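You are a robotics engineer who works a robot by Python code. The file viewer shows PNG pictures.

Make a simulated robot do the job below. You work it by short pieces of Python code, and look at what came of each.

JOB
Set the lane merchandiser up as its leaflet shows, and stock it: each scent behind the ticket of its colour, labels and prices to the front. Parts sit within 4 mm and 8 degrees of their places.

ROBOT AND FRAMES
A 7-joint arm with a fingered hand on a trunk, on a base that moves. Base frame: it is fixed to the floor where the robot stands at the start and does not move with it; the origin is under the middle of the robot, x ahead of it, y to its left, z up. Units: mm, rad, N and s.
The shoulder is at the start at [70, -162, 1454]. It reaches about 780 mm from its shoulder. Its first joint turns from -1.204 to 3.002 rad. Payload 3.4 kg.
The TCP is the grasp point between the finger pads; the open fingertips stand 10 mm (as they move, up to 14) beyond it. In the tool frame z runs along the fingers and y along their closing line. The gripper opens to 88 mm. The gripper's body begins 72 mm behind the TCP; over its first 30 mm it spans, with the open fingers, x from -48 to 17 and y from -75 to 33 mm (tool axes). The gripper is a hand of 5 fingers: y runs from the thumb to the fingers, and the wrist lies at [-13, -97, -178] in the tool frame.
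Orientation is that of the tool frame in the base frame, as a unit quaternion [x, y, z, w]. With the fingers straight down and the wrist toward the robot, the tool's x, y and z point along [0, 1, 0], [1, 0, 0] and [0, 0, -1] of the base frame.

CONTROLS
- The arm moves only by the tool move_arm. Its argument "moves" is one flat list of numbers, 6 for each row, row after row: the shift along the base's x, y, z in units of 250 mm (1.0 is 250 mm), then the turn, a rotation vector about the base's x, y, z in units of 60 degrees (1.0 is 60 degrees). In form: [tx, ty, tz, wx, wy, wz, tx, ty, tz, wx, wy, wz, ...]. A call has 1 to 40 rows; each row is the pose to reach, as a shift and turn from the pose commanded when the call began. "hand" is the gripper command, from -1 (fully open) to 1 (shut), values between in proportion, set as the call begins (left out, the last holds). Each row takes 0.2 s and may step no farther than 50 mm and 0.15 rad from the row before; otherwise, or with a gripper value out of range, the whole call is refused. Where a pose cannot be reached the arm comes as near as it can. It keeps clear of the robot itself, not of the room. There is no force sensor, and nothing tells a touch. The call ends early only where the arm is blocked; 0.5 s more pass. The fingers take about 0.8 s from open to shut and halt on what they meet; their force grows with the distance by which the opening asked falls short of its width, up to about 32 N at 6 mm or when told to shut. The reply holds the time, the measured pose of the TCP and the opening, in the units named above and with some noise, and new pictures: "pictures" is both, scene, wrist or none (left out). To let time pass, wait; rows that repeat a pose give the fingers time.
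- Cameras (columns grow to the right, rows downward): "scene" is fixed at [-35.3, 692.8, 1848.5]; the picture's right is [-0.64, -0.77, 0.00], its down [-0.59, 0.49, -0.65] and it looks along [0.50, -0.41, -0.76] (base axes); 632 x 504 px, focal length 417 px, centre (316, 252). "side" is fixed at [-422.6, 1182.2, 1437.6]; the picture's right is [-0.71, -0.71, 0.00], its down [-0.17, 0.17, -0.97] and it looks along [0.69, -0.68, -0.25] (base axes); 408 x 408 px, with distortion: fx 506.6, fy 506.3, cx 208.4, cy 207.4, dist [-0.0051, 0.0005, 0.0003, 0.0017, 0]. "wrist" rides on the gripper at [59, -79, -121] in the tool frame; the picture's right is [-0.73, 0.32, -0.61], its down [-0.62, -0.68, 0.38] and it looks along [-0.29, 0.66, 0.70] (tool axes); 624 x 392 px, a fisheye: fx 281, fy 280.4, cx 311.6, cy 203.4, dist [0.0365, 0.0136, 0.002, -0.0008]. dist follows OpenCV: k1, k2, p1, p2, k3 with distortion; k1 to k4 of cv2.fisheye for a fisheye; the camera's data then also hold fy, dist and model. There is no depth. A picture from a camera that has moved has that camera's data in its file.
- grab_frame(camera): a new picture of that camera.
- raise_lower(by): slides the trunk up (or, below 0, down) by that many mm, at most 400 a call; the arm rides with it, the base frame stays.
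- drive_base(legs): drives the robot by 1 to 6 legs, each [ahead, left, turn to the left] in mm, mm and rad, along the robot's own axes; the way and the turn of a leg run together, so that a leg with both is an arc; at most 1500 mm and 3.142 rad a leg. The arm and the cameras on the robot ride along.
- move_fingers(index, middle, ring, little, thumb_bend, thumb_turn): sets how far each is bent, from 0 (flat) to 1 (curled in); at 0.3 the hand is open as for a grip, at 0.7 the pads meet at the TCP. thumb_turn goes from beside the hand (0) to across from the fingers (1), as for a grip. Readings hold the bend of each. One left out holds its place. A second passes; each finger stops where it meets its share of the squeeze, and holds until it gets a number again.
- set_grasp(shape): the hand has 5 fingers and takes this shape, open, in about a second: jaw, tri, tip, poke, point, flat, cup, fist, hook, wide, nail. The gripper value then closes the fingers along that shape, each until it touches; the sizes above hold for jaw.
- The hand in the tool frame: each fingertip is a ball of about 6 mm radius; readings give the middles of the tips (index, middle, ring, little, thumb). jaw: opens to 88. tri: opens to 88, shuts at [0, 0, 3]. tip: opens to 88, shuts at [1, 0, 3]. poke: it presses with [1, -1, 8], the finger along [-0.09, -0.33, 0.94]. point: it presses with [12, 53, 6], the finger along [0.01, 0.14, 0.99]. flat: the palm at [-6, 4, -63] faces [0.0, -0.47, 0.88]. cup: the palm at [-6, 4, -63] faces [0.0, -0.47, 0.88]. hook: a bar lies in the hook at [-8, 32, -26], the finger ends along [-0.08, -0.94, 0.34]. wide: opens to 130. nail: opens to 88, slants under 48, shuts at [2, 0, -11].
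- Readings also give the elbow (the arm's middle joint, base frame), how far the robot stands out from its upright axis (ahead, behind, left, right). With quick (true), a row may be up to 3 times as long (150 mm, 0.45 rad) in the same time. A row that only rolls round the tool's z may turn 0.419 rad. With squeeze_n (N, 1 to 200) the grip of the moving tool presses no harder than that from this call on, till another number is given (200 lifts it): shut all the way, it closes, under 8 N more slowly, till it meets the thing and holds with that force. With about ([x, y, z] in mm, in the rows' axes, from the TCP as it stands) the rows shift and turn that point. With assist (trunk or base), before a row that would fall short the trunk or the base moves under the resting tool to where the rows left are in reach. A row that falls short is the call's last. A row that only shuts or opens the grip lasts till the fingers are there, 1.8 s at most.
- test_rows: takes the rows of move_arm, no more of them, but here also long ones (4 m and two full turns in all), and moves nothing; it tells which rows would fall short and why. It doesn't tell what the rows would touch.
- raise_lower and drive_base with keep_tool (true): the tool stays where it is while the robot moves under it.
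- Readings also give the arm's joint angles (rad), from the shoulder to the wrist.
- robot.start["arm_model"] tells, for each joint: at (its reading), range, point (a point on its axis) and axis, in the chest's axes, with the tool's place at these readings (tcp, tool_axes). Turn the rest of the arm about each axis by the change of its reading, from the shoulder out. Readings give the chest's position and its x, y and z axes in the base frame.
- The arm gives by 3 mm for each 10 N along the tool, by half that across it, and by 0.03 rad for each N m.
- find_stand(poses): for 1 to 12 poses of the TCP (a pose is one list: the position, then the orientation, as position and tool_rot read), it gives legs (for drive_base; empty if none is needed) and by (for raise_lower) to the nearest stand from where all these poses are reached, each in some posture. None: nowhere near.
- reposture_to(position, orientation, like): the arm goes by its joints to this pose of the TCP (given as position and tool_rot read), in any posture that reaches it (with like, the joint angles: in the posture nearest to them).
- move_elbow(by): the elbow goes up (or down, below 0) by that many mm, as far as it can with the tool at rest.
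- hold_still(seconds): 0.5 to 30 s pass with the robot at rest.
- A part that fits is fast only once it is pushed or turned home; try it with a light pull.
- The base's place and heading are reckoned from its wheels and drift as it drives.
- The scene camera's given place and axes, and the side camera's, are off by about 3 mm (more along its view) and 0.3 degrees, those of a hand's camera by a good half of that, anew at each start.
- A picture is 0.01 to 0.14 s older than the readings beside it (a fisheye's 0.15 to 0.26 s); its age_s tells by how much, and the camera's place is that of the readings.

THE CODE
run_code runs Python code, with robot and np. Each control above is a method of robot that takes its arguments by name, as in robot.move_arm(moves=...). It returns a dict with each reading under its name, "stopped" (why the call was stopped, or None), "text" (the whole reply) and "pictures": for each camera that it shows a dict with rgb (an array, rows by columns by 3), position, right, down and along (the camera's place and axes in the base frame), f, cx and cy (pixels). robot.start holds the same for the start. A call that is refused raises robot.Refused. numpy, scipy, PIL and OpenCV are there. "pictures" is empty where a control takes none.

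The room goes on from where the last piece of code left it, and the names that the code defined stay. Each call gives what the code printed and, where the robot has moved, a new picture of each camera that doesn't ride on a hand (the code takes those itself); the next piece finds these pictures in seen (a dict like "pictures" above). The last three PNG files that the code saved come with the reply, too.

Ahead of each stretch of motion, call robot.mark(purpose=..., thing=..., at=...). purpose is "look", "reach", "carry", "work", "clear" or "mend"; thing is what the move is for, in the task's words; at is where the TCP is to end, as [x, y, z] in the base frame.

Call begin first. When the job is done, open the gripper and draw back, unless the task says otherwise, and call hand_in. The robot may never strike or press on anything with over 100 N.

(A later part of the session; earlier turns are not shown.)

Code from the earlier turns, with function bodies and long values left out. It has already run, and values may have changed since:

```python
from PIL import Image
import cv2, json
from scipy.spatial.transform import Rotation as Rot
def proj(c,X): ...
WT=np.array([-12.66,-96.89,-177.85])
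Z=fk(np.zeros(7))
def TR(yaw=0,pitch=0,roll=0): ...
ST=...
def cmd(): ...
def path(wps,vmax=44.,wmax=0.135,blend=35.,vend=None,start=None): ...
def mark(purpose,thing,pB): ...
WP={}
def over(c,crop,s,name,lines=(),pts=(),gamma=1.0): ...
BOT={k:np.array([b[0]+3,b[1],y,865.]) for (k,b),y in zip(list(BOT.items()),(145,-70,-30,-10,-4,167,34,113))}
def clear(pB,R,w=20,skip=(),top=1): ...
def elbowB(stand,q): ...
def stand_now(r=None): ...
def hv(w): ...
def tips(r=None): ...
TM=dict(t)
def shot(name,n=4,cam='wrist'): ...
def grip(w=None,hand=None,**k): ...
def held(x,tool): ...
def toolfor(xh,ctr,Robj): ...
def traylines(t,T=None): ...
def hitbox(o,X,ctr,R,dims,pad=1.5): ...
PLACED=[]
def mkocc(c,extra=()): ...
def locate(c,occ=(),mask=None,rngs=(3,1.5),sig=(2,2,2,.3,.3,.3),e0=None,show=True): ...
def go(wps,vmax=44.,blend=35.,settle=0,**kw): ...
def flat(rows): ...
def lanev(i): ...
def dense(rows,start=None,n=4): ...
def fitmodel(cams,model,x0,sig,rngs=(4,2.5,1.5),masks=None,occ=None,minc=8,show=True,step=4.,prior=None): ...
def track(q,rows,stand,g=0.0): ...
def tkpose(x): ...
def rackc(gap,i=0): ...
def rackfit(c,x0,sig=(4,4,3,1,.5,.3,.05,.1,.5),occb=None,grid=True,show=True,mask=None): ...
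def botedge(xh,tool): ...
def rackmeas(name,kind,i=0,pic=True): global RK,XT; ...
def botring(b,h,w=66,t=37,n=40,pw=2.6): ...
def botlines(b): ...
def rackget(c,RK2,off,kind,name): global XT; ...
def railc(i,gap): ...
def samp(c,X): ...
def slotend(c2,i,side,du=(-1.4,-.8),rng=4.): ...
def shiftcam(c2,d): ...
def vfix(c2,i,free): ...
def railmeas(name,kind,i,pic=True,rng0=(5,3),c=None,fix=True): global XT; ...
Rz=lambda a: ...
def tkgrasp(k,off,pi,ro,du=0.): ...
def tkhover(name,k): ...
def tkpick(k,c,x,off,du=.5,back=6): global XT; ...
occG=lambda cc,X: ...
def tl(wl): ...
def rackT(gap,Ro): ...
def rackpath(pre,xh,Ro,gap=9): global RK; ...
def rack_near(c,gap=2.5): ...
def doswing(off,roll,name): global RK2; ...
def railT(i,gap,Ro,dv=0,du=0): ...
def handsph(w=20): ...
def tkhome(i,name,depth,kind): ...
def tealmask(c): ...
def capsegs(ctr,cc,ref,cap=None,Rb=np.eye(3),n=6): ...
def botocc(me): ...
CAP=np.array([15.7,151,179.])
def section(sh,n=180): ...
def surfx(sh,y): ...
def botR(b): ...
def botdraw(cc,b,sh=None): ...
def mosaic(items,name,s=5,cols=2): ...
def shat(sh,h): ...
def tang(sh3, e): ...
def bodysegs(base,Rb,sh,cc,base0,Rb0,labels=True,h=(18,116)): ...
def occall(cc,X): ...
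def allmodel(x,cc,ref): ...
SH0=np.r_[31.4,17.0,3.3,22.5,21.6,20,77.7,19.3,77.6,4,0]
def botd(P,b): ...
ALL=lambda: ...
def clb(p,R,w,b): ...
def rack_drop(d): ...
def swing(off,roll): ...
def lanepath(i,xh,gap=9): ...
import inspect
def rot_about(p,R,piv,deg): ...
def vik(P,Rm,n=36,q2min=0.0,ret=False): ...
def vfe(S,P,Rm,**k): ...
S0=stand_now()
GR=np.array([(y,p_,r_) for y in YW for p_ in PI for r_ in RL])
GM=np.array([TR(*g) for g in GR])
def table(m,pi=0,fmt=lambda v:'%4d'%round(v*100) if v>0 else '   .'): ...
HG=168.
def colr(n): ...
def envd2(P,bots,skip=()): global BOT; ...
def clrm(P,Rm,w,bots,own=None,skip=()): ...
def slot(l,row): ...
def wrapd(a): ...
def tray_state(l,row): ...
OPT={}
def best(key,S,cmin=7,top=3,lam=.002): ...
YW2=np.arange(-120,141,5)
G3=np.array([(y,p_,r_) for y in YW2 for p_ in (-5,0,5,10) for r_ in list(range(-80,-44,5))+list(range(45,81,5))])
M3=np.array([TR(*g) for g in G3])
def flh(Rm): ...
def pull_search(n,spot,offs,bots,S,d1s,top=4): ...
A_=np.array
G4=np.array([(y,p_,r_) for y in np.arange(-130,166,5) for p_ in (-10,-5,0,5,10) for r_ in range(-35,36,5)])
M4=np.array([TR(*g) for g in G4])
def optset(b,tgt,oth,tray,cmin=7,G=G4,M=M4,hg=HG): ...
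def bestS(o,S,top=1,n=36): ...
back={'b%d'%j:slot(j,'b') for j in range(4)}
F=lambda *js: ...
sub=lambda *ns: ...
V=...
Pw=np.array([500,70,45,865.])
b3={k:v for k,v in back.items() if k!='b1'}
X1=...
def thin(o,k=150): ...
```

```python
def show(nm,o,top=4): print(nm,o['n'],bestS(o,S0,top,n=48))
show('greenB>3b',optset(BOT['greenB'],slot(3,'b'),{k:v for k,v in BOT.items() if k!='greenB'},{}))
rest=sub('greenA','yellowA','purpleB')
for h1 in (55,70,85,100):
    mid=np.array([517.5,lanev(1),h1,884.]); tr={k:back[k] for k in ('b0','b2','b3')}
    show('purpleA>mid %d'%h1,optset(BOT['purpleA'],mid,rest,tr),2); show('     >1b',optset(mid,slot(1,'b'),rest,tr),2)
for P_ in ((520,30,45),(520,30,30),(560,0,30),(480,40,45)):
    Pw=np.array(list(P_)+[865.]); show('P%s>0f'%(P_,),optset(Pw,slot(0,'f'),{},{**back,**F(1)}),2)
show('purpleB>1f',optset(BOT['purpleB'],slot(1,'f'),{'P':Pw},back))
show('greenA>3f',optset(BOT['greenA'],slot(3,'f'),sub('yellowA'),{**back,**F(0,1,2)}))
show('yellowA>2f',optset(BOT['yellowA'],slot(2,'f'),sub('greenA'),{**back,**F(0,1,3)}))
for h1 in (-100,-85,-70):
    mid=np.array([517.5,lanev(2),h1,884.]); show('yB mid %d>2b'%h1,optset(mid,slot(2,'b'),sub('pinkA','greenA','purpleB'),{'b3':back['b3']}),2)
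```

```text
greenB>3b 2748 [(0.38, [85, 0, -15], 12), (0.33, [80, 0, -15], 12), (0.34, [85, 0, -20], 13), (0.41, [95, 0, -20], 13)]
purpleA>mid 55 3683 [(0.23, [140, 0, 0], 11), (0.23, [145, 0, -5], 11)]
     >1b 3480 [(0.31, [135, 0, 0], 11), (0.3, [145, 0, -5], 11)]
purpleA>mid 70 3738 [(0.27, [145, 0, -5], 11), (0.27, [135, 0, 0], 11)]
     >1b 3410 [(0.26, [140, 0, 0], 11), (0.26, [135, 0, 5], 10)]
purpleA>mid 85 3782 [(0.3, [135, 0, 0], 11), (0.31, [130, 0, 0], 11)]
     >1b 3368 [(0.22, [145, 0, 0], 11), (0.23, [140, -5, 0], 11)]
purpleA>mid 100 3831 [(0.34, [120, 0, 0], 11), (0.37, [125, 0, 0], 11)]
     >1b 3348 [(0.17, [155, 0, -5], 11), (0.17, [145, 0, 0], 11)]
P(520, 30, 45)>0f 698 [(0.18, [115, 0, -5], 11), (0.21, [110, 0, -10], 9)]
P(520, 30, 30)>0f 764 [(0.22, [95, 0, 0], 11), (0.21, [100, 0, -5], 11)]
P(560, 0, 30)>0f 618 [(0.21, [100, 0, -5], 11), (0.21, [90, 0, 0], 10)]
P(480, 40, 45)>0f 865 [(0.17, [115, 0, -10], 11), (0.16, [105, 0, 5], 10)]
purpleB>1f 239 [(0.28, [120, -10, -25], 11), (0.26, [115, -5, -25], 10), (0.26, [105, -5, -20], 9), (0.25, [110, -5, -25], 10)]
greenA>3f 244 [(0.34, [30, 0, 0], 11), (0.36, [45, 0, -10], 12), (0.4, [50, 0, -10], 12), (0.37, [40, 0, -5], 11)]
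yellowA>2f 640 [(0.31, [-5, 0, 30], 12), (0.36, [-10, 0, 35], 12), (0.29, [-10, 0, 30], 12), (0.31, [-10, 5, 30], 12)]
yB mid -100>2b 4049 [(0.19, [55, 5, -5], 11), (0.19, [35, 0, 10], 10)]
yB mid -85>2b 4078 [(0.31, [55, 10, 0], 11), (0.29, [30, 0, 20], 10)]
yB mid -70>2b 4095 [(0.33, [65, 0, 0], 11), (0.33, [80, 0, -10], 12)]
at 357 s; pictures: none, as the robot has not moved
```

```python
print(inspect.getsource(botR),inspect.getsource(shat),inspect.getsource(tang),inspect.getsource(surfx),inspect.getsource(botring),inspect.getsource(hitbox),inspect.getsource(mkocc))
def chk(wps,w,skip=(),bots=None,blend=20,start=None,xb=None,rob=True):
    rows=path(wps,blend=blend,start=start); D=dense(rows,start=start,n=3); bots=BOT if bots is None else bots
    S=handsph(w); o=[]
    for p_,R_ in D:
        d=envd2(p_+S[:,:3]@R_.T,bots,skip); o.append(min((round(float((v-S[:,3]).min()),1),k) for k,v in d.items()))
    m,q,E=vfe(S0,np.array([r[0] for r in rows]),np.array([r[1] for r in rows]),ret=True)
    i=min(range(len(o)),key=lambda j:o[j][0]); txt='rows %d hand %s at row %d, ik %.2f at row %d'%(len(rows),o[i],i//3,m.min(),m.argmin())
    if xb is not None:
        ob=[]
        for r_ in D:
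            b_,Rb=held(xb,r_); d=envd2(b_+BPTS@Rb.T,bots,tuple(skip)+('bench',)); ob.append(min((round(float(v.min()),1),k) for k,v in d.items()))
        i=min(range(len(ob)),key=lambda j:ob[j][0]); txt+=' bottle %s at row %d'%(ob[i],i//3)
    if start is None:
        qs=track(np.array(ST['last']['joint angles']),rows,stand_now(),0.05)
        ec=min(min((round(float(v.min())),k) for k,v in envd2(np.linspace(elbowB(S0,qq),r[0]+r[1]@WT,7),bots,skip).items()) for qq,r in zip(qs,rows))
        txt+=' forearm axis %s'%(ec,)
        if rob:
            rr=rows if len(rows)<=40 else [rows[i] for i in np.linspace(0,len(rows)-1,40).round().astype(int)]
            txt+=' | '+robot.test_rows(moves=flat(rr))['text'].split('\n')[0][:220]
    print(txt); return rows
BPTS=np.vstack([botring(np.array([0,0,0,0.]),h)[::2] for h in (0,30,60,90,120)]+[botring(np.array([0,0,0,0.]),178,33,33,pw=2)[::4]]); print(BPTS.shape,BPTS.max(0))
p,R=cmd(); b=BOT['greenB']; RG=TR(60,0,-5); pg=np.array([b[0],b[1],865+HG])
wps=[(p+[-2,0,22],R,20),([555,208,990],TR(8,6,3)),([570,250,1070],TR(40,3,0)),(pg+[-10,-10,42],RG),(pg+[0,0,30],RG,18)]
chk(wps,52,skip=('r0','rail'),blend=15)
print(tl(wps+[(pg,RG),(pg+[0,0,92],RG),([508,lanev(3),1125],Rz(7.4)@RG),([498.5,lanev(3),1052],Rz(7.4)@RG)]))
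```

```text
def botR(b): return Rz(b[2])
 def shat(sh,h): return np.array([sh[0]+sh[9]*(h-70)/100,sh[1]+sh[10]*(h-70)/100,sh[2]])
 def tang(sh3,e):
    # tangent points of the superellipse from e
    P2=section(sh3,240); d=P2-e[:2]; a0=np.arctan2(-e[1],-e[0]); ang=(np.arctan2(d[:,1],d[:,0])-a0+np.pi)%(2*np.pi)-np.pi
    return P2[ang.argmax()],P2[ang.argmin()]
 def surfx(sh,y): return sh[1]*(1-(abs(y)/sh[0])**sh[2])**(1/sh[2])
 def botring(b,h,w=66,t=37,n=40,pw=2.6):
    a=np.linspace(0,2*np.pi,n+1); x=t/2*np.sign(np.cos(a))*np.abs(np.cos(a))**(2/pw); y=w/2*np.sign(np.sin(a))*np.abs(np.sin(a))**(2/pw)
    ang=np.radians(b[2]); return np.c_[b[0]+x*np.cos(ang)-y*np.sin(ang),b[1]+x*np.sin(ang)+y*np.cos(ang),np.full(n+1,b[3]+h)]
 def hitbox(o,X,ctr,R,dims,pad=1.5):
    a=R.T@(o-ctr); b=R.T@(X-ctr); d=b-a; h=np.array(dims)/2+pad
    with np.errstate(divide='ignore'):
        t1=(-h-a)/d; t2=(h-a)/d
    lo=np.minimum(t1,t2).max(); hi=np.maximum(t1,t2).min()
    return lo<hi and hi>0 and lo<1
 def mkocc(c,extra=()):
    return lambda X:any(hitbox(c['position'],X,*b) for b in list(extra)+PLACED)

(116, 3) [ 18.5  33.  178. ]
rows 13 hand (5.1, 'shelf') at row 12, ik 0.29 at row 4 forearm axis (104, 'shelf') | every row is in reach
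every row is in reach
at 357 s; pictures: scene, side
```

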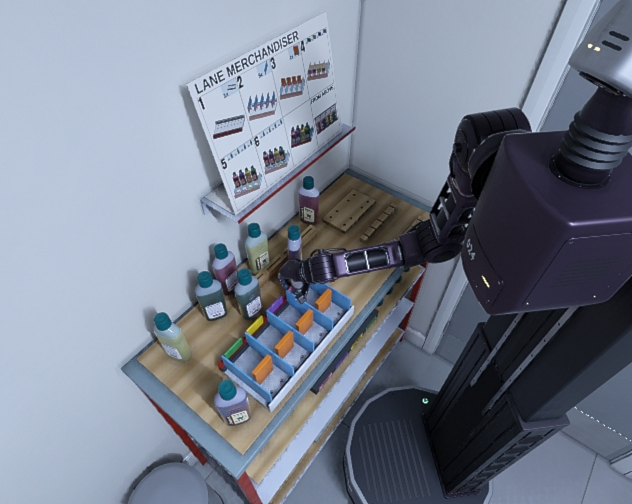

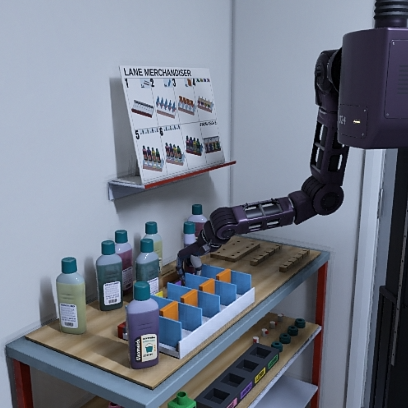

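```python
oth={k:v for k,v in BOT.items() if k!='greenB'}
for g in ((40,0,0),(40,0,5),(45,0,-5),(50,0,-10),(60,0,-15),(70,0,-15),(80,0,-20),(45,8,-5)):
    R_=TR(*g); P_=pg+np.outer([0,20,40,60,92],[0,0,1]); c_=clrm(P_,np.tile(R_,(5,1,1)),50,oth); R2=Rz(7.4)@R_
    print(g,c_.round(),vfe(S0,np.array([pg,pg+[0,0,92],[508,lanev(3),1125],[498.5,lanev(3),1052]]),np.array([R_,R_,R2,R2])).round(2))
```

```text
(40, 0, 0) [23. 12.  0. -0.  4.] [0.52 0.34 0.11 0.24]
(40, 0, 5) [18. 10. -4. -6.  1.] [0.57 0.38 0.21 0.29]
(45, 0, -5) [26. 14.  6.  6.  8.] [0.52 0.31 0.08 0.21]
(50, 0, -10) [29. 19. 13. 13. 11.] [0.5  0.3  0.06 0.19]
(60, 0, -15) [32. 23. 20. 20. 15.] [0.54 0.34 0.11 0.24]
(70, 0, -15) [27. 19. 18. 20. 16.] [0.58 0.39 0.25 0.33]
(80, 0, -20) [30. 24. 23. 25. 21.] [0.61 0.45 0.29 0.41]
(45, 8, -5) [35. 19.  8.  4.  6.] [0.57 0.39 0.12 0.26]
at 357 s; pictures: none, as the robot has not moved
```

```python
RG=TR(78,0,-18)
p,R=cmd()
wps=[(p+[-2,0,22],R,20),([552,208,990],TR(10,6,0)),([565,250,1072],TR(52,3,-8)),(pg+[-16,-6,42],RG),(pg+[-6,1,28],RG,18)]
rows=chk(wps,52,skip=('r0','rail'),blend=15)
print(clear(p,R,52,skip=('r0','rail'),top=3))
```

```text
rows 15 hand (13.9, 'd0') at row 0, ik 0.28 at row 5 forearm axis (114, 'shelf') | every row is in reach
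[(10.9, 'd0'), (12.6, 'd1'), (16.1, 'purpleB')]
at 357 s; pictures: scene, side
```

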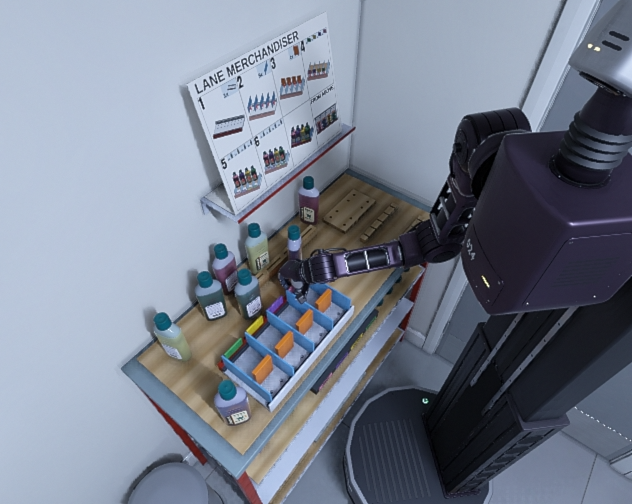

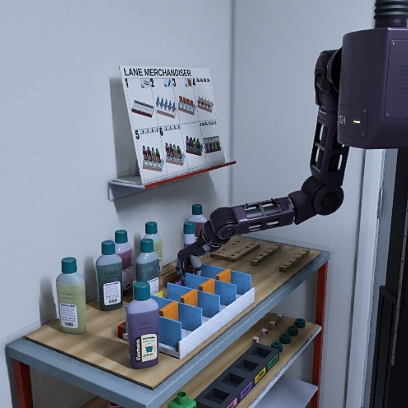

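```python
mark('reach','jasmine bottle',pg)
go(wps,blend=15,settle=2,hand=hv(52)); tips()
c=shot('hgB',6)
over(c,(0,0,624,392),2,'a.png',lines=botdraw(c,BOT['greenB'])+traylines(TM),gamma=.8)
```

```text
t 360.1 p [ 624.2  309.9 1061.2] err [0.3 0.4 0.2] rot err [0.12 0.15 0.16] grip 50.7 stopped None
   q [ 0.3   0.79 -0.49  1.72  0.63 -0.92 -0.18] elbow [ 449.  -12. 1244.] chest [  79.  139. 1454.]
   tips [[7.0, 32.6, 3.0], [-7.3, 32.5, 4.2], [-21.4, -6.2, -46.5], [-30.4, -7.6, -51.8], [0.4, -33.1, 1.8]] bend [0.46, 0.46, 0.95, 0.96, 0.48, 1.0] w 50.7
at 360 s; pictures: scene, side, a.png
```

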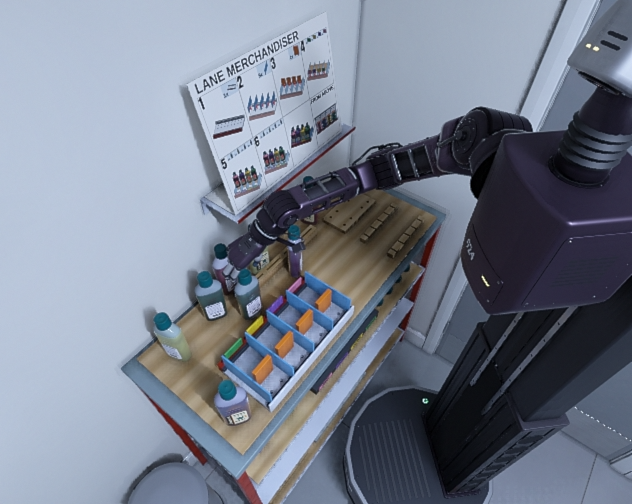

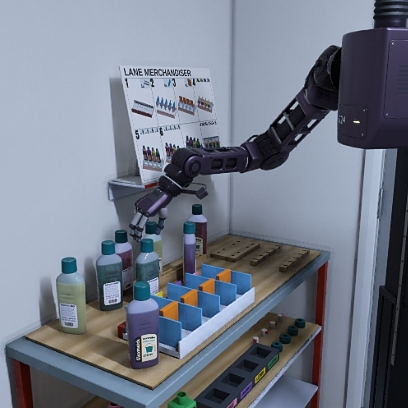

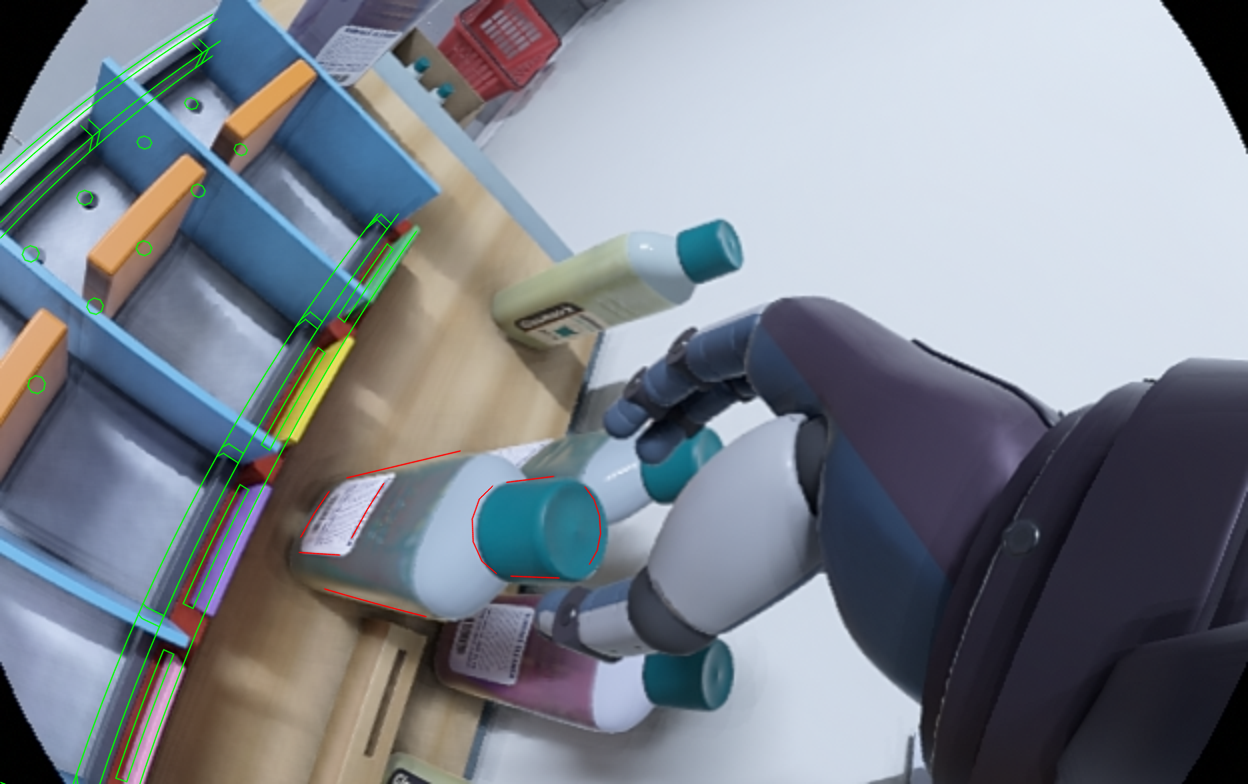

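```python
def polymask(P):
    m=np.zeros((392,624),np.uint8); cv2.fillPoly(m,[np.array(P,np.int32)],1); return m
HM52=polymask([(298,205),(299,219),(314,222),(318,235),(338,232),(323,252),(316,282),(288,287),(263,296),(263,322),(305,335),(345,332),(410,292),(455,357),(455,392),(624,392),(624,172),(530,198),(455,163),(410,143),(378,148),(333,162),(312,182)])
def hitbot(o,X,base,Rb,pad=2):
    return hitbox(o,X,base+Rb@[0,0,73],Rb,(34,64,146),pad) or hitbox(o,X,base+Rb@[0,0,162],Rb,(30,30,36),pad)
def botboxes(bs):
    out=[]
    for base,Rb in bs: out+=[(base+Rb@[0,0,73],Rb,(34,64,146)),(base+Rb@[0,0,162],Rb,(30,30,36))]
    return out
def bpose(b): return np.array([b[0],b[1],b[3]]),botR(b)
def reg(c,mask,extra=(),skip=(),e0=(1,-1,0,0,0,0),show=True):
    occ=botboxes([bpose(b) for k,b in BOT.items() if k not in skip]+list(extra))
    return locate(c,occ,mask=mask,rngs=(4,2.5,1.5,1.5),sig=(3,3,3,.25,.25,.25),e0=np.array(e0,float),show=show)
c2=reg(c,HM52); print(c2['tool'][0]-c['cmd'][0])
def botfit(c2,n,mask,free=False,rngs=(4,2.5,1.5),sig=(3,3,4,.3),show=True,b0=None):
    b0=BOT[n] if b0 is None else b0
    def capm(x,cc,ref): return capsegs(bpose(x)[0],cc,bpose(ref)[0],cap=x[4:7] if free else None)
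    def bodm(x,cc,ref): return bodysegs(*bpose(x),SH0,cc,*bpose(ref))
    occ=lambda cc,X:any(hitbot(cc['position'],X,*bpose(b)) for k,b in BOT.items() if k!=n) or any(hitbox(cc['position'],X,*b_) for b_ in PLACED)
    tm=tealmask(c2); tm['k']='cap'
    x0=np.r_[b0,CAP] if free else np.array(b0,float); sg=list(sig)+([1,2,2] if free else [])
    x=fitmodel([tm,c2],lambda x,cc,ref:capm(x,cc,ref) if cc.get('k') else bodm(x,cc,ref),x0,sg,rngs=rngs,masks=[mask,mask],occ=occ,step=3,show=False)
    x=fitmodel([c2],lambda x,cc,ref:capm(x,cc,ref)+bodm(x,cc,ref),x,sg,rngs=(1.5,1.25),masks=[mask],occ=occ,step=3,show=show,prior=x0)
    return x,[[s[0],s[1]] for s in capm(x,c2,x)+bodm(x,c2,x)]
x,L=botfit(c2,'greenB',HM52,free=True); print(x,BOT['greenB'])
over(c2,(120,190,340,330),6,'a.png',lines=L,gamma=.8)
over(c2,(0,0,260,392),3.5,'b.png',lines=traylines(TM),gamma=.8)
```

```text
fit n [119] med|r| [0.13] sd [0.91 0.68 0.49 0.14 0.18 0.04]
   tray seen off by [ 1.92  0.58 -0.46  0.02 -0.15 -0.03]
[-1.94  0.13  0.55]
   fit n [116] med|r| [0.21] sd [0.15 0.09 0.24 0.28 0.08 0.26 0.24]
[629.31 307.25  -9.93 865.11  15.71 150.93 181.07] [629.86 308.43  -7.39 865.  ]
at 360 s; pictures: a.png, b.png
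```

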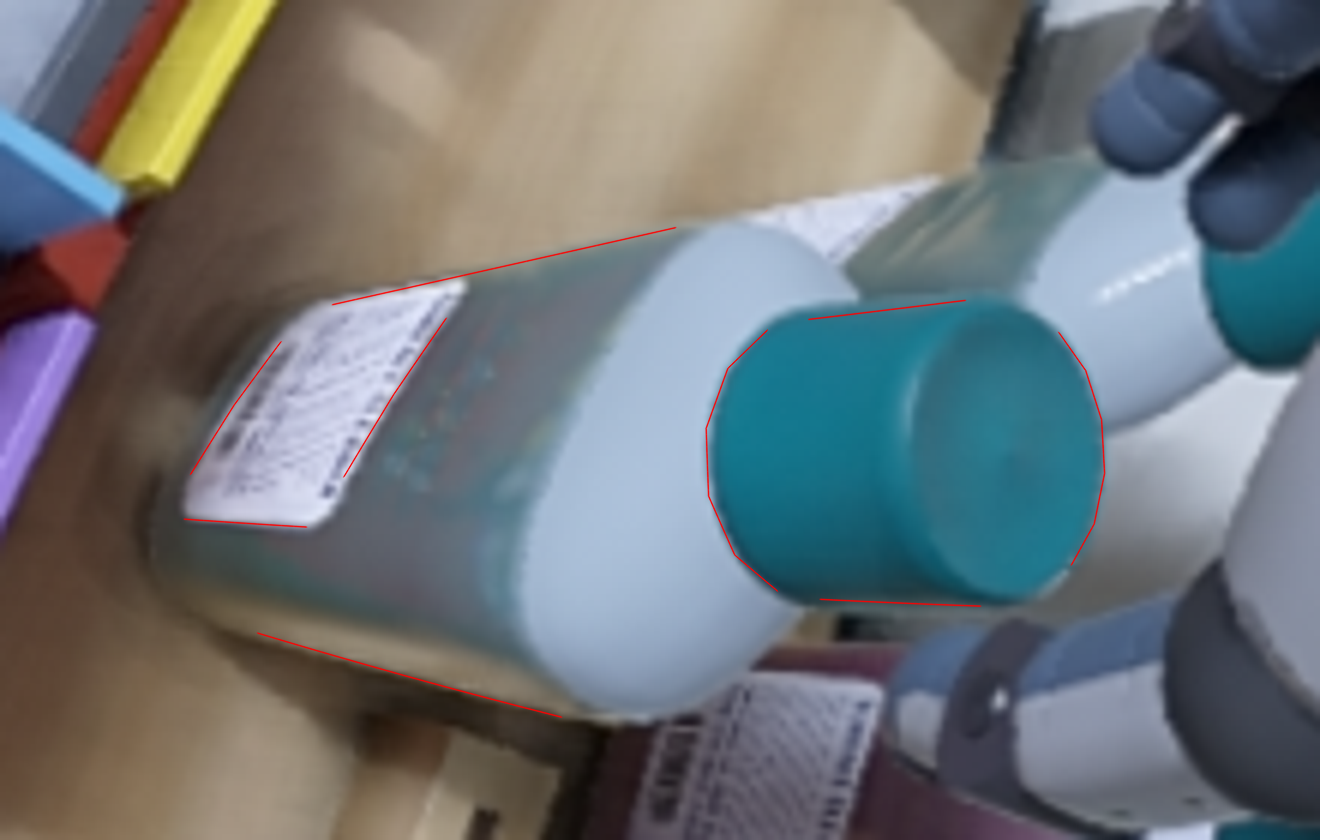

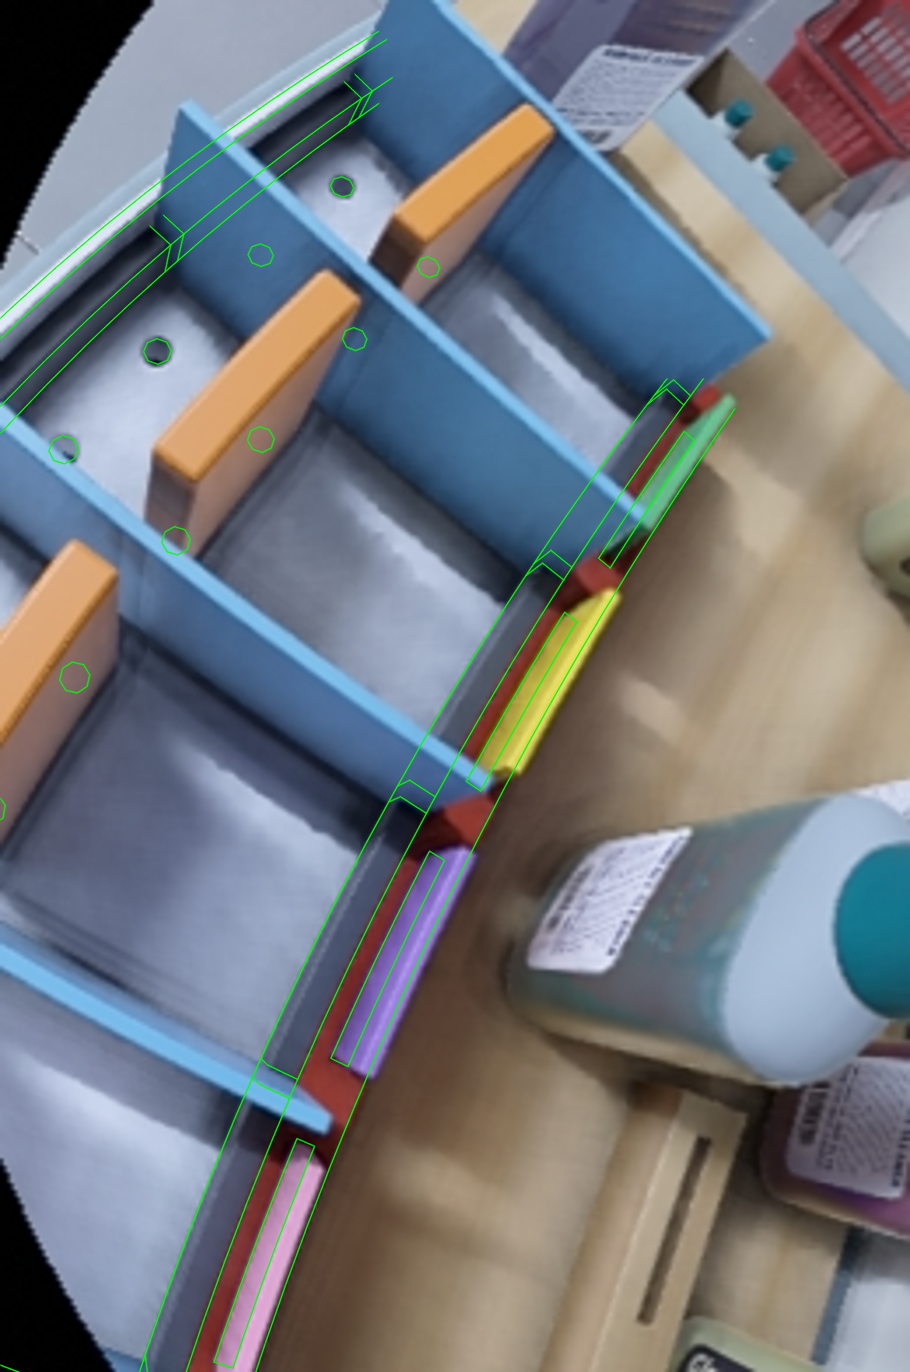

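```python
CAP=np.array([15.7,151,180.7]); BOT['greenB']=np.r_[x[:3],865.]
def grasp_pose(c2,b,hp=166.,k=.8):
    R=c2['cmd'][1]; d=c2['cmd'][0]-c2['tool'][0]
    return np.array([b[0],b[1],b[3]+hp])-c2['tool'][1]@[0,.3,3.3]+d*k,R
def inhand0(b,p,R):
    base,Rb=bpose(b); return np.r_[R.T@(base-p),np.degrees(Rot.from_matrix(R.T@Rb).as_rotvec())]
p,R=grasp_pose(c2,BOT['greenB'])
go([(p+R@[0,0,-12],R,14),(p,R,9)],blend=4)
grip(hand=1,squeeze_n=20)
XB=inhand0(BOT['greenB'],p-(c2['cmd'][0]-c2['tool'][0])*.8,R); bG=BOT.pop('greenB')
mark('carry','jasmine bottle',[498.5,lanev(3),1052])
go([(p+[0,0,8],R,8),(p+[0,0,24],R,16)],blend=3,settle=1); tips()
c=shot('ggB',6)
b_,Rb=held(XB,c['tool'])
over(c,(100,130,400,350),4.5,'a.png',lines=[[s[0],s[1]] for s in bodysegs(b_,Rb,SH0,c,b_,Rb)+capsegs(b_,c,b_,Rb=Rb)],gamma=.8); print(XB)
```

```text
t 361.1 p [ 628.   307.5 1034.1] err [-1.8  0.4  0.4] rot err [0.12 0.15 0.16] grip 50.7 stopped None
   q [ 0.28  0.77 -0.51  1.63  0.63 -0.84 -0.22] elbow [ 444.   -8. 1240.] chest [  79.  139. 1454.]
   tips [[7.0, 19.6, 2.8], [-6.8, 18.9, 2.6], [-21.2, -5.6, -50.7], [-30.6, -7.0, -55.3], [-0.2, -20.3, 2.2]] bend [0.58, 0.58, 0.98, 0.99, 0.56, 1.0] w 25.4
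t 364.0 p [ 627.9  307.8 1056.4] err [-1.9  0.7 -1.3] rot err [0.14 0.26 0.16] grip 22.7 stopped None
   q [ 0.3   0.8  -0.49  1.7   0.64 -0.9  -0.2 ] elbow [ 449.  -15. 1244.] chest [  79.  139. 1454.]
   tips [[7.5, 19.1, 3.2], [-6.8, 18.9, 2.6], [-20.9, -3.4, -54.2], [-31.0, -5.0, -59.3], [-0.4, -20.8, 1.7]] bend [0.59, 0.58, 1.0, 1.0, 0.56, 1.0] w 22.7
[  51.31    0.3   161.18   -2.93 -161.98    0.46]
at 364 s; pictures: scene, side, a.png
```

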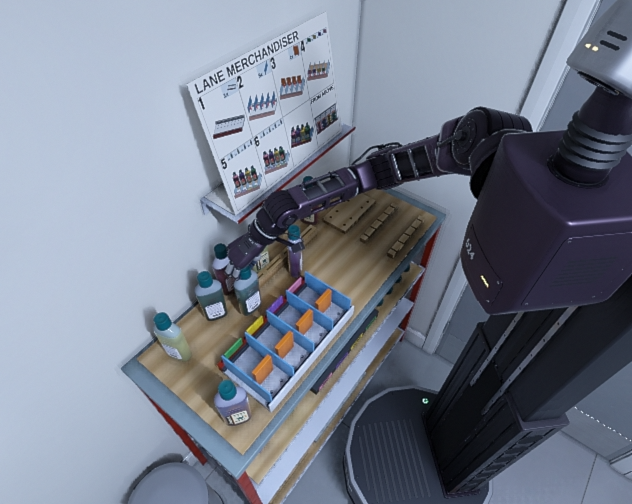

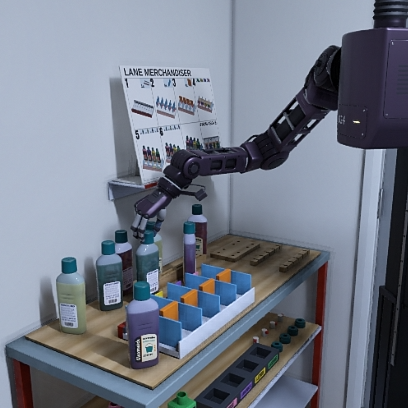

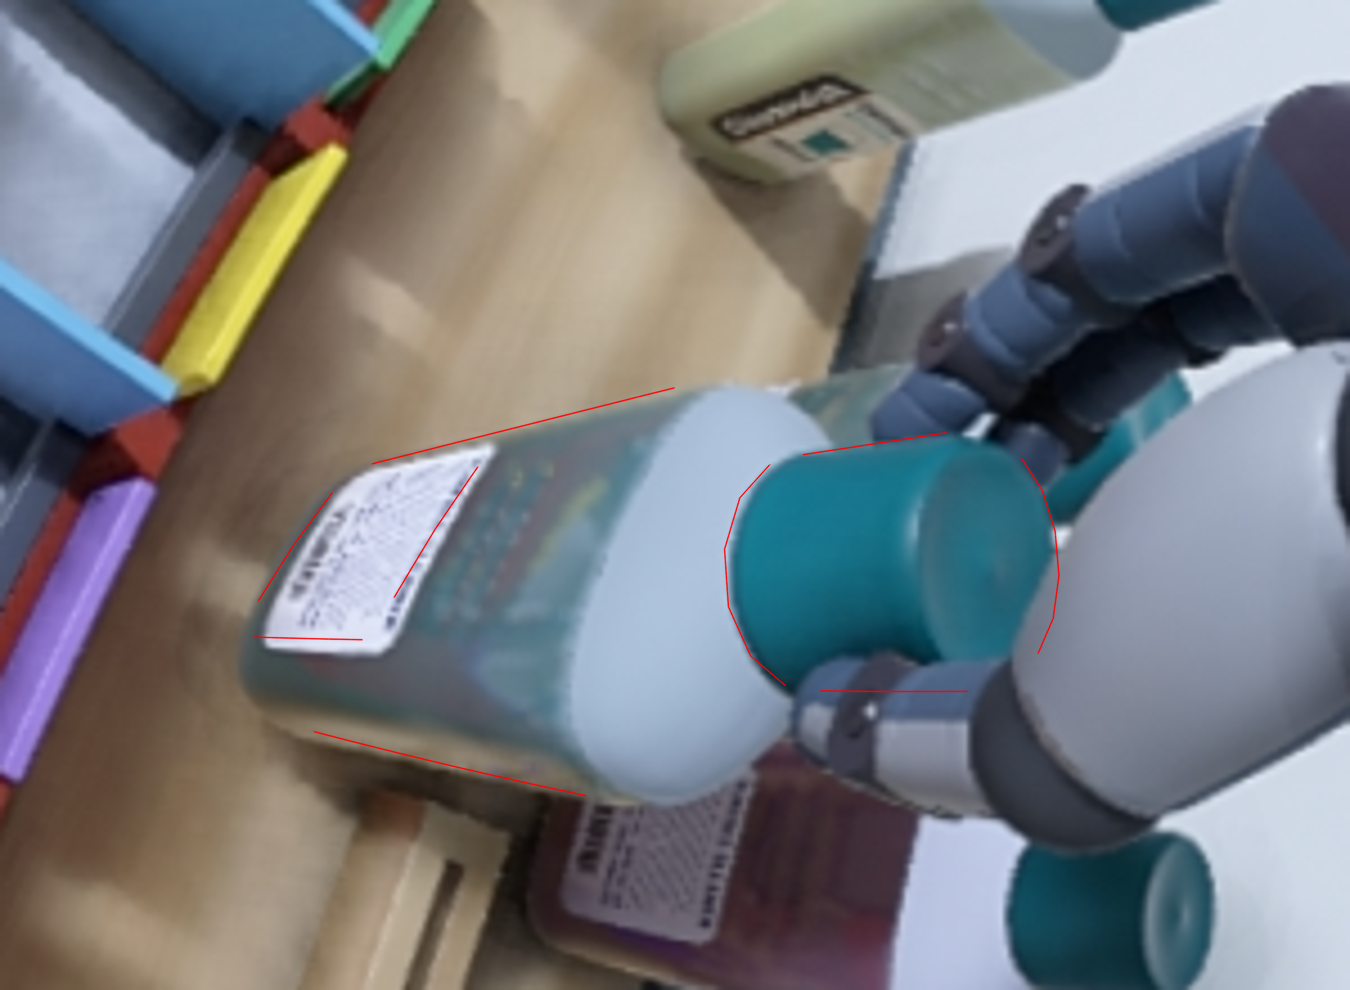

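```python
HM32=polymask([(290,222),(293,230),(312,228),(322,228),(331,235),(333,245),(331,258),(322,273),(300,272),(280,273),(272,288),(276,304),(296,314),(320,318),(340,324),(360,316),(410,292),(455,357),(455,392),(624,392),(624,172),(530,198),(455,163),(410,143),(378,146),(331,166),(306,193)])
def xb_delta(xb,d):
    """d: shift of the cap (bottle axes), tilt about bottle x,y and turn about z in degrees"""
    Rb=Rot.from_rotvec(np.radians(xb[3:6])).as_matrix(); cap=xb[:3]+Rb@[0,0,166]+Rb@d[:3]; R2=Rb@Rot.from_rotvec(np.radians(d[3:6])).as_matrix()
    return np.r_[cap-R2@[0,0,166],np.degrees(Rot.from_matrix(R2).as_rotvec())]
def bhfit(c,xb,rngs=(5,3,2),sig=(1,1,1.2,1.5,1.5,5),pic='a.png',occb=True,ext=(),show=True):
    def pose(d): return held(xb_delta(xb,d),c['tool'])
    def capm(d,cc,ref): return capsegs(pose(d)[0],cc,pose(ref)[0],Rb=pose(d)[1])
    def bodm(d,cc,ref): return bodysegs(*pose(d),SH0,cc,*pose(ref))
    occ=lambda cc,X:any(hitbot(cc['position'],X,*bpose(b)) for k,b in BOT.items()) or any(hitbox(cc['position'],X,*b_) for b_ in PLACED)
    tm=tealmask(c); tm['k']='cap'
    d=fitmodel([tm,c],lambda x,cc,ref:capm(x,cc,ref) if cc.get('k') else bodm(x,cc,ref),np.zeros(6),sig,rngs=rngs,masks=[HM32,HM32],occ=occ,step=3,show=False)
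    d=fitmodel([c]+list(ext),lambda x,cc,ref:capm(x,cc,ref)+bodm(x,cc,ref),d,sig,rngs=(1.5,1.25),masks=[HM32]+[None]*len(ext),occ=occ,step=3,show=show,prior=np.zeros(6))
    if show: print('   change in hand',d)
    if pic:
        uv=proj(c,pose(d)[0]+[0,0,100]).round().astype(int)
        over(c,(uv[0]-110,uv[1]-80,uv[0]+130,uv[1]+80),5,pic,lines=[[s[0],s[1]] for s in capm(d,c,d)+bodm(d,c,d)],gamma=.8)
    return xb_delta(xb,d)
def bstate(xb,tool):
    b_,Rb=held(xb,tool); return np.r_[b_,np.degrees(np.arctan2(Rb[1,0],Rb[0,0])),np.degrees(np.arcsin(Rb[:2,2]))].round(2)
c2=reg(c,HM32,extra=[held(XB,c['tool'])]); print(c2['tool'][0]-c['cmd'][0])
XB2=bhfit(c2,XB); print(bstate(XB,c2['tool']),bstate(XB2,c2['tool']))
cs,cd=shot('s1',6,'scene'),shot('d1',6,'side')
XB3=bhfit(c2,XB,ext=[cs,cd],pic=None); print(bstate(XB3,c2['tool']))
b_,Rb=held(XB2,c2['tool'])
mosaic([(cc,b_+[0,0,90],35,50,[[s[0],s[1]] for s in bodysegs(b_,Rb,SH0,cc,b_,Rb)+capsegs(b_,cc,b_,Rb=Rb)]) for cc in (cs,cd)],'b.png',s=8)
```

```text
fit n [132] med|r| [0.18] sd [0.89 0.68 0.53 0.15 0.18 0.04]
   tray seen off by [ 1.98  0.52 -0.51  0.05 -0.18  0.02]
[-3.18 -0.04 -1.  ]
   fit n [100] med|r| [0.24] sd [0.21 0.22 0.27 0.11 0.09 0.23]
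   change in hand [ 1.11  0.25 -0.53 -0.19 -0.61  1.91]
[626.69 307.11 887.56  -9.89   0.34  -0.  ] [629.49 306.34 887.02  -7.98  -0.24   0.28]
   fit n [99, 26, 25] med|r| [0.25, 0.34, 0.35] sd [0.16 0.17 0.2  0.09 0.08 0.22]
   change in hand [ 1.42  0.53 -0.92 -0.22 -0.64  2.  ]
[629.91 306.49 886.63  -7.89  -0.26   0.31]
at 364 s; pictures: a.png, b.png
```

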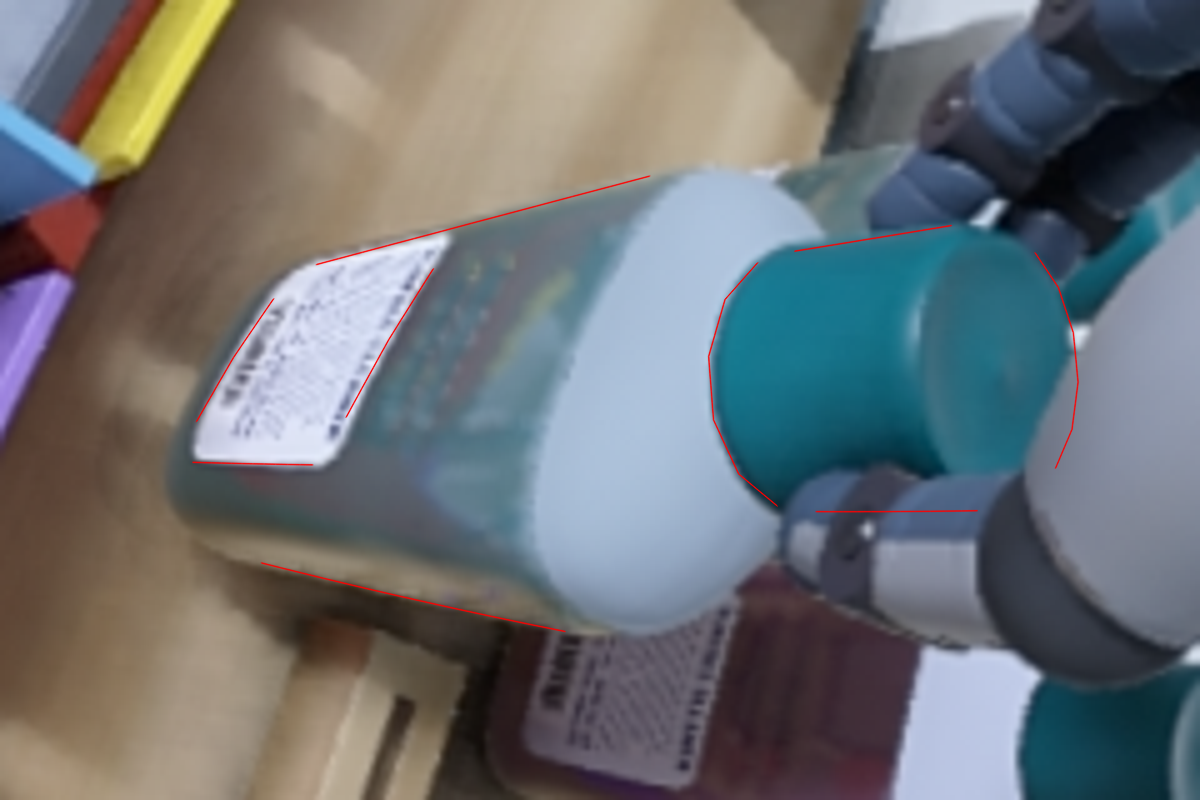

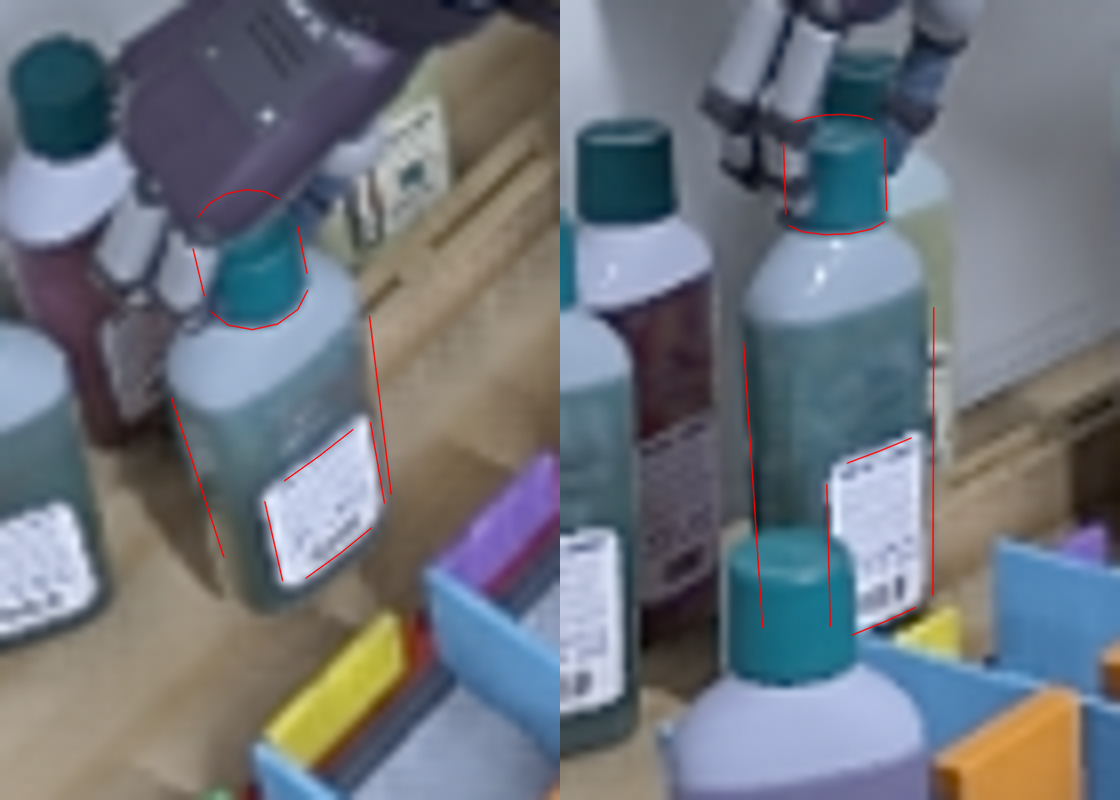

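```python
XB=XB2
def bt(u,v,z,head,d=(2,-1,.5),xb=None):
    p,R=toolfor(XB if xb is None else xb,[u,v,z],Rz(head)); return p+np.array(d),R
lv=lanev(3)
wps=[bt(626,309,935,-8),bt(606,325,962,-6),bt(520,lv-8,964,0),bt(507,lv,940,0)+(22,),bt(501.5,lv,891,0)+(16,)]
rows=chk(wps,30,blend=14,xb=XB,skip=('rail',))
print([ (held(XB,r_)[0]).round().tolist() for r_ in rows])
```

```text
rows 12 hand (20.1, 'shelf') at row 0, ik 0.29 at row 6 bottle (0.7, 'd3') at row 7 forearm axis (117, 'shelf') | every row is in reach
[[632.0, 307.0, 904.0], [627.0, 309.0, 934.0], [604.0, 329.0, 962.0], [575.0, 361.0, 963.0], [548.0, 391.0, 964.0], [529.0, 412.0, 964.0], [517.0, 423.0, 955.0], [510.0, 427.0, 941.0], [507.0, 428.0, 926.0], [506.0, 428.0, 910.0], [504.0, 428.0, 894.0], [504.0, 428.0, 892.0]]
at 364 s; pictures: scene, side
```

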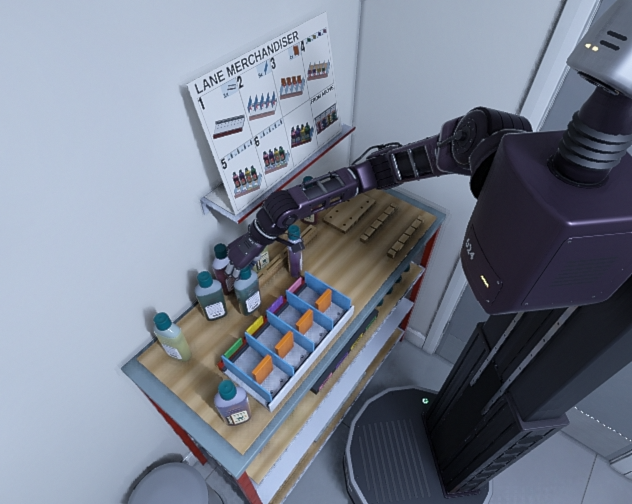

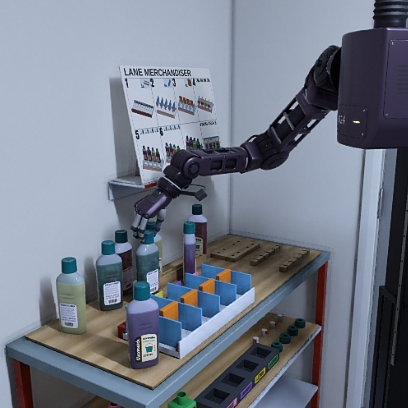

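```python
z0_=np.array([0,0,0,0.])
BPTS=np.vstack([botring(z0_,h,59+7.6*h/120,34)[::2] for h in (0,20,40,60,90,120)]+[botring(z0_,179,33,33,pw=2)[::4]])
wps=[bt(626,309,935,-8),bt(606,325,962,-6),bt(535,lv-12,968,0),bt(511,lv,968,0)+(24,),bt(506,lv,940,0)+(18,),bt(501.5,lv,891,0)+(16,)]
rows=chk(wps,30,blend=12,xb=XB,skip=('rail',))
go(wps,blend=12,settle=2); tips()
def bmeas(name,tgt,pic='a.png',ext=False):
    global XB
    c=shot(name,6); c2=reg(c,HM32,extra=[held(XB,c['tool'])])
    XB=bhfit(c2,XB,rngs=(4,2.5),pic=None,sig=(.6,.6,.8,1,1,3)); s=bstate(XB,c2['tool']); print('   bottle',s,'off',(s[:3]-[tgt[0],tgt[1],tgt[3]]).round(1),'tool-cmd',c2['tool'][0]-c['cmd'][0])
    b_,Rb=held(XB,c2['tool']); uv=proj(c2,b_+[0,0,70]).round().astype(int)
    over(c2,(max(uv[0]-150,0),max(uv[1]-130,0),uv[0]+150,min(uv[1]+130,392)),4,pic,lines=traylines(TM)+[[s[0],s[1]] for s in bodysegs(b_,Rb,SH0,c2,b_,Rb)+capsegs(b_,c2,b_,Rb=Rb)],gamma=.8)
    return c2
c2=bmeas('pgB',slot(3,'b'))
```

```text
rows 13 hand (20.1, 'shelf') at row 0, ik 0.29 at row 7 bottle (5.4, 'd3') at row 11 forearm axis (117, 'shelf') | every row is in reach
t 367.5 p [ 499.7  428.6 1060.6] err [-1.7  0.7 -0.6] rot err [ 0.17  0.29 -0.06] grip 23.0 stopped None
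   q [ 0.48  0.56 -0.84  1.8   0.38 -1.09  0.08] elbow [ 444.   72. 1219.] chest [  78.  140. 1453.]
   tips [[8.1, 17.7, 3.4], [-6.9, 17.4, 2.6], [-20.9, -4.7, -55.0], [-31.0, -5.0, -59.3], [0.5, -21.0, 2.3]] bend [0.59, 0.59, 1.0, 1.0, 0.56, 1.0] w 23.0
   fit n [69] med|r| [0.15] sd [0.68 0.98 0.39 0.19 0.14 0.08]
   tray seen off by [ 3.7  -0.02  0.83 -0.04  0.13 -0.  ]
   fit n [77] med|r| [0.2] sd [0.22 0.21 0.27 0.11 0.12 0.28]
   change in hand [-0.3   0.42 -0.63  0.01 -0.89  3.14]
   bottle [500.9  428.76 890.44   2.88  -0.66  -0.1 ] off [ 2.4 -0.6  6.4] tool-cmd [-4.2  -0.29 -0.43]
at 368 s; pictures: scene, side, a.png
```

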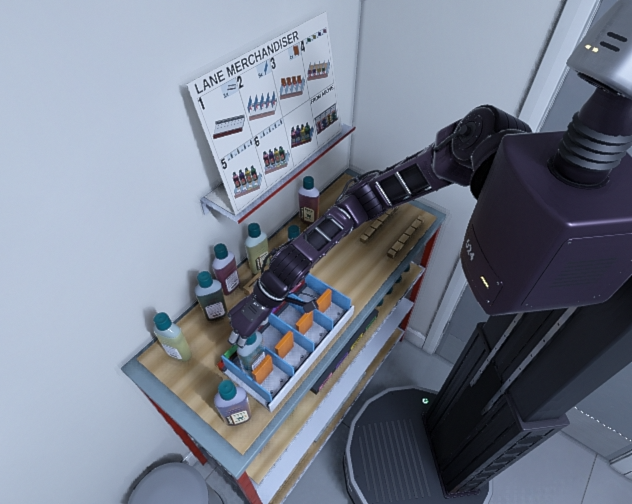

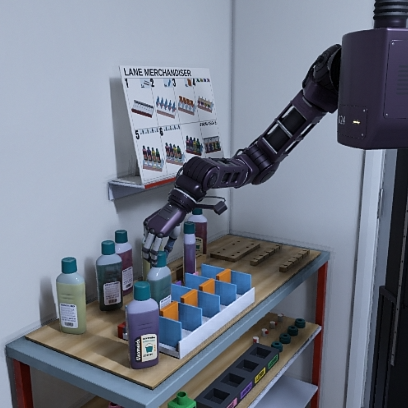

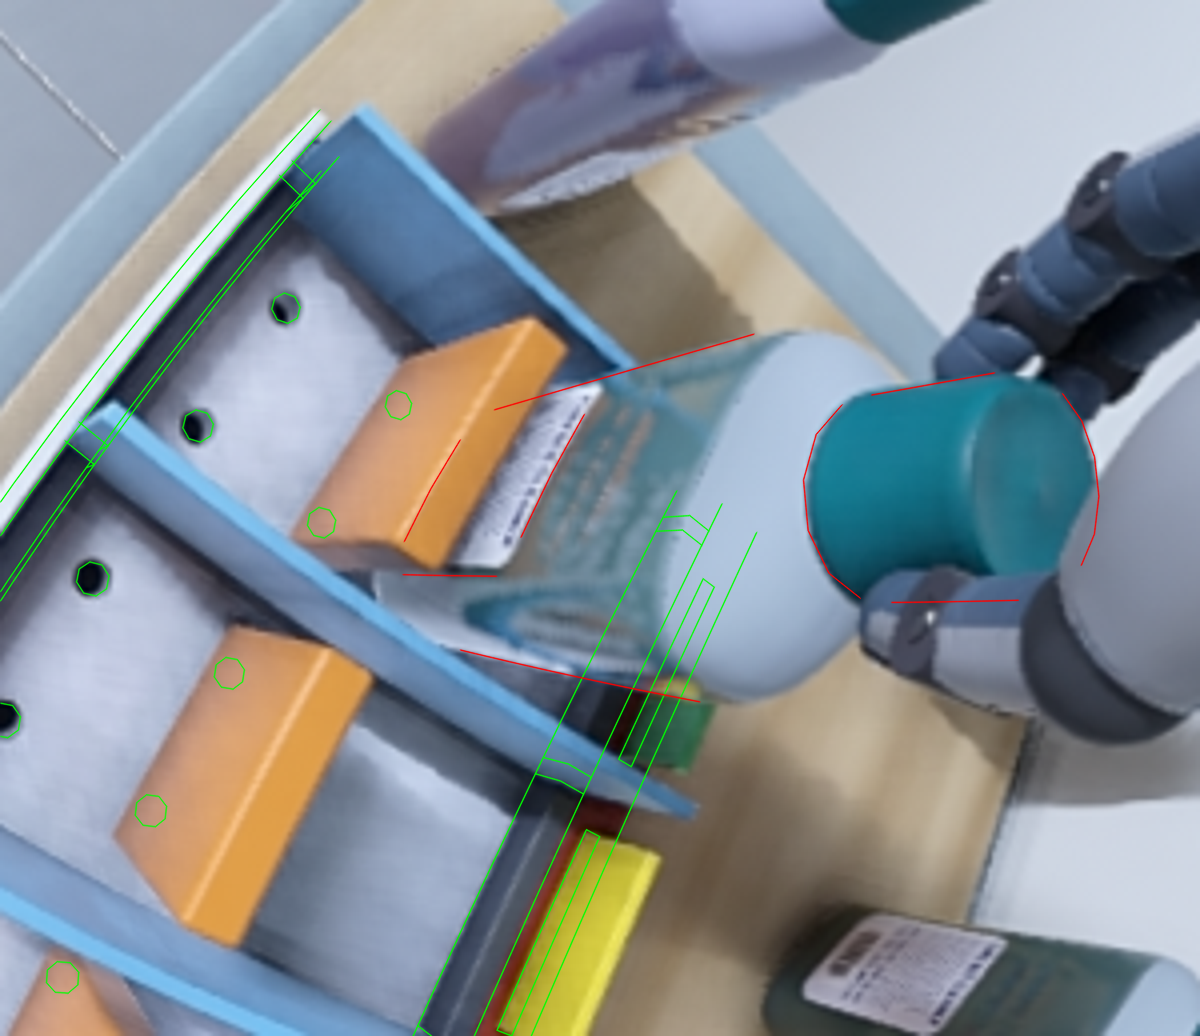

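```python
ims=[]
for cc in (WP['ggB'],WP['pgB']):
    b_,Rb=held(XB2,cc['tool']); ims.append(over(cc,(145,205,300,320),6,'tmp.jpg',lines=[[s[0],s[1]] for s in bodysegs(b_,Rb,SH0,cc,b_,Rb)+capsegs(b_,cc,b_,Rb=Rb)],gamma=.8))
Image.fromarray(np.vstack(ims)).save('a.png'); print(bstate(XB2,c2['tool']))
cs,cd=shot('s1',6,'scene'),shot('d1',6,'side')
b_,Rb=held(XB,c2['tool'])
mosaic([(cc,b_+[0,0,90],35,50,[[s[0],s[1]] for s in bodysegs(b_,Rb,SH0,cc,b_,Rb)+capsegs(b_,cc,b_,Rb=Rb)]) for cc in (cs,cd)],'b.png',s=8)
```

```text
[498.62 428.24 891.07  -0.26   0.23  -0.06]
at 368 s; pictures: a.png, b.png
```

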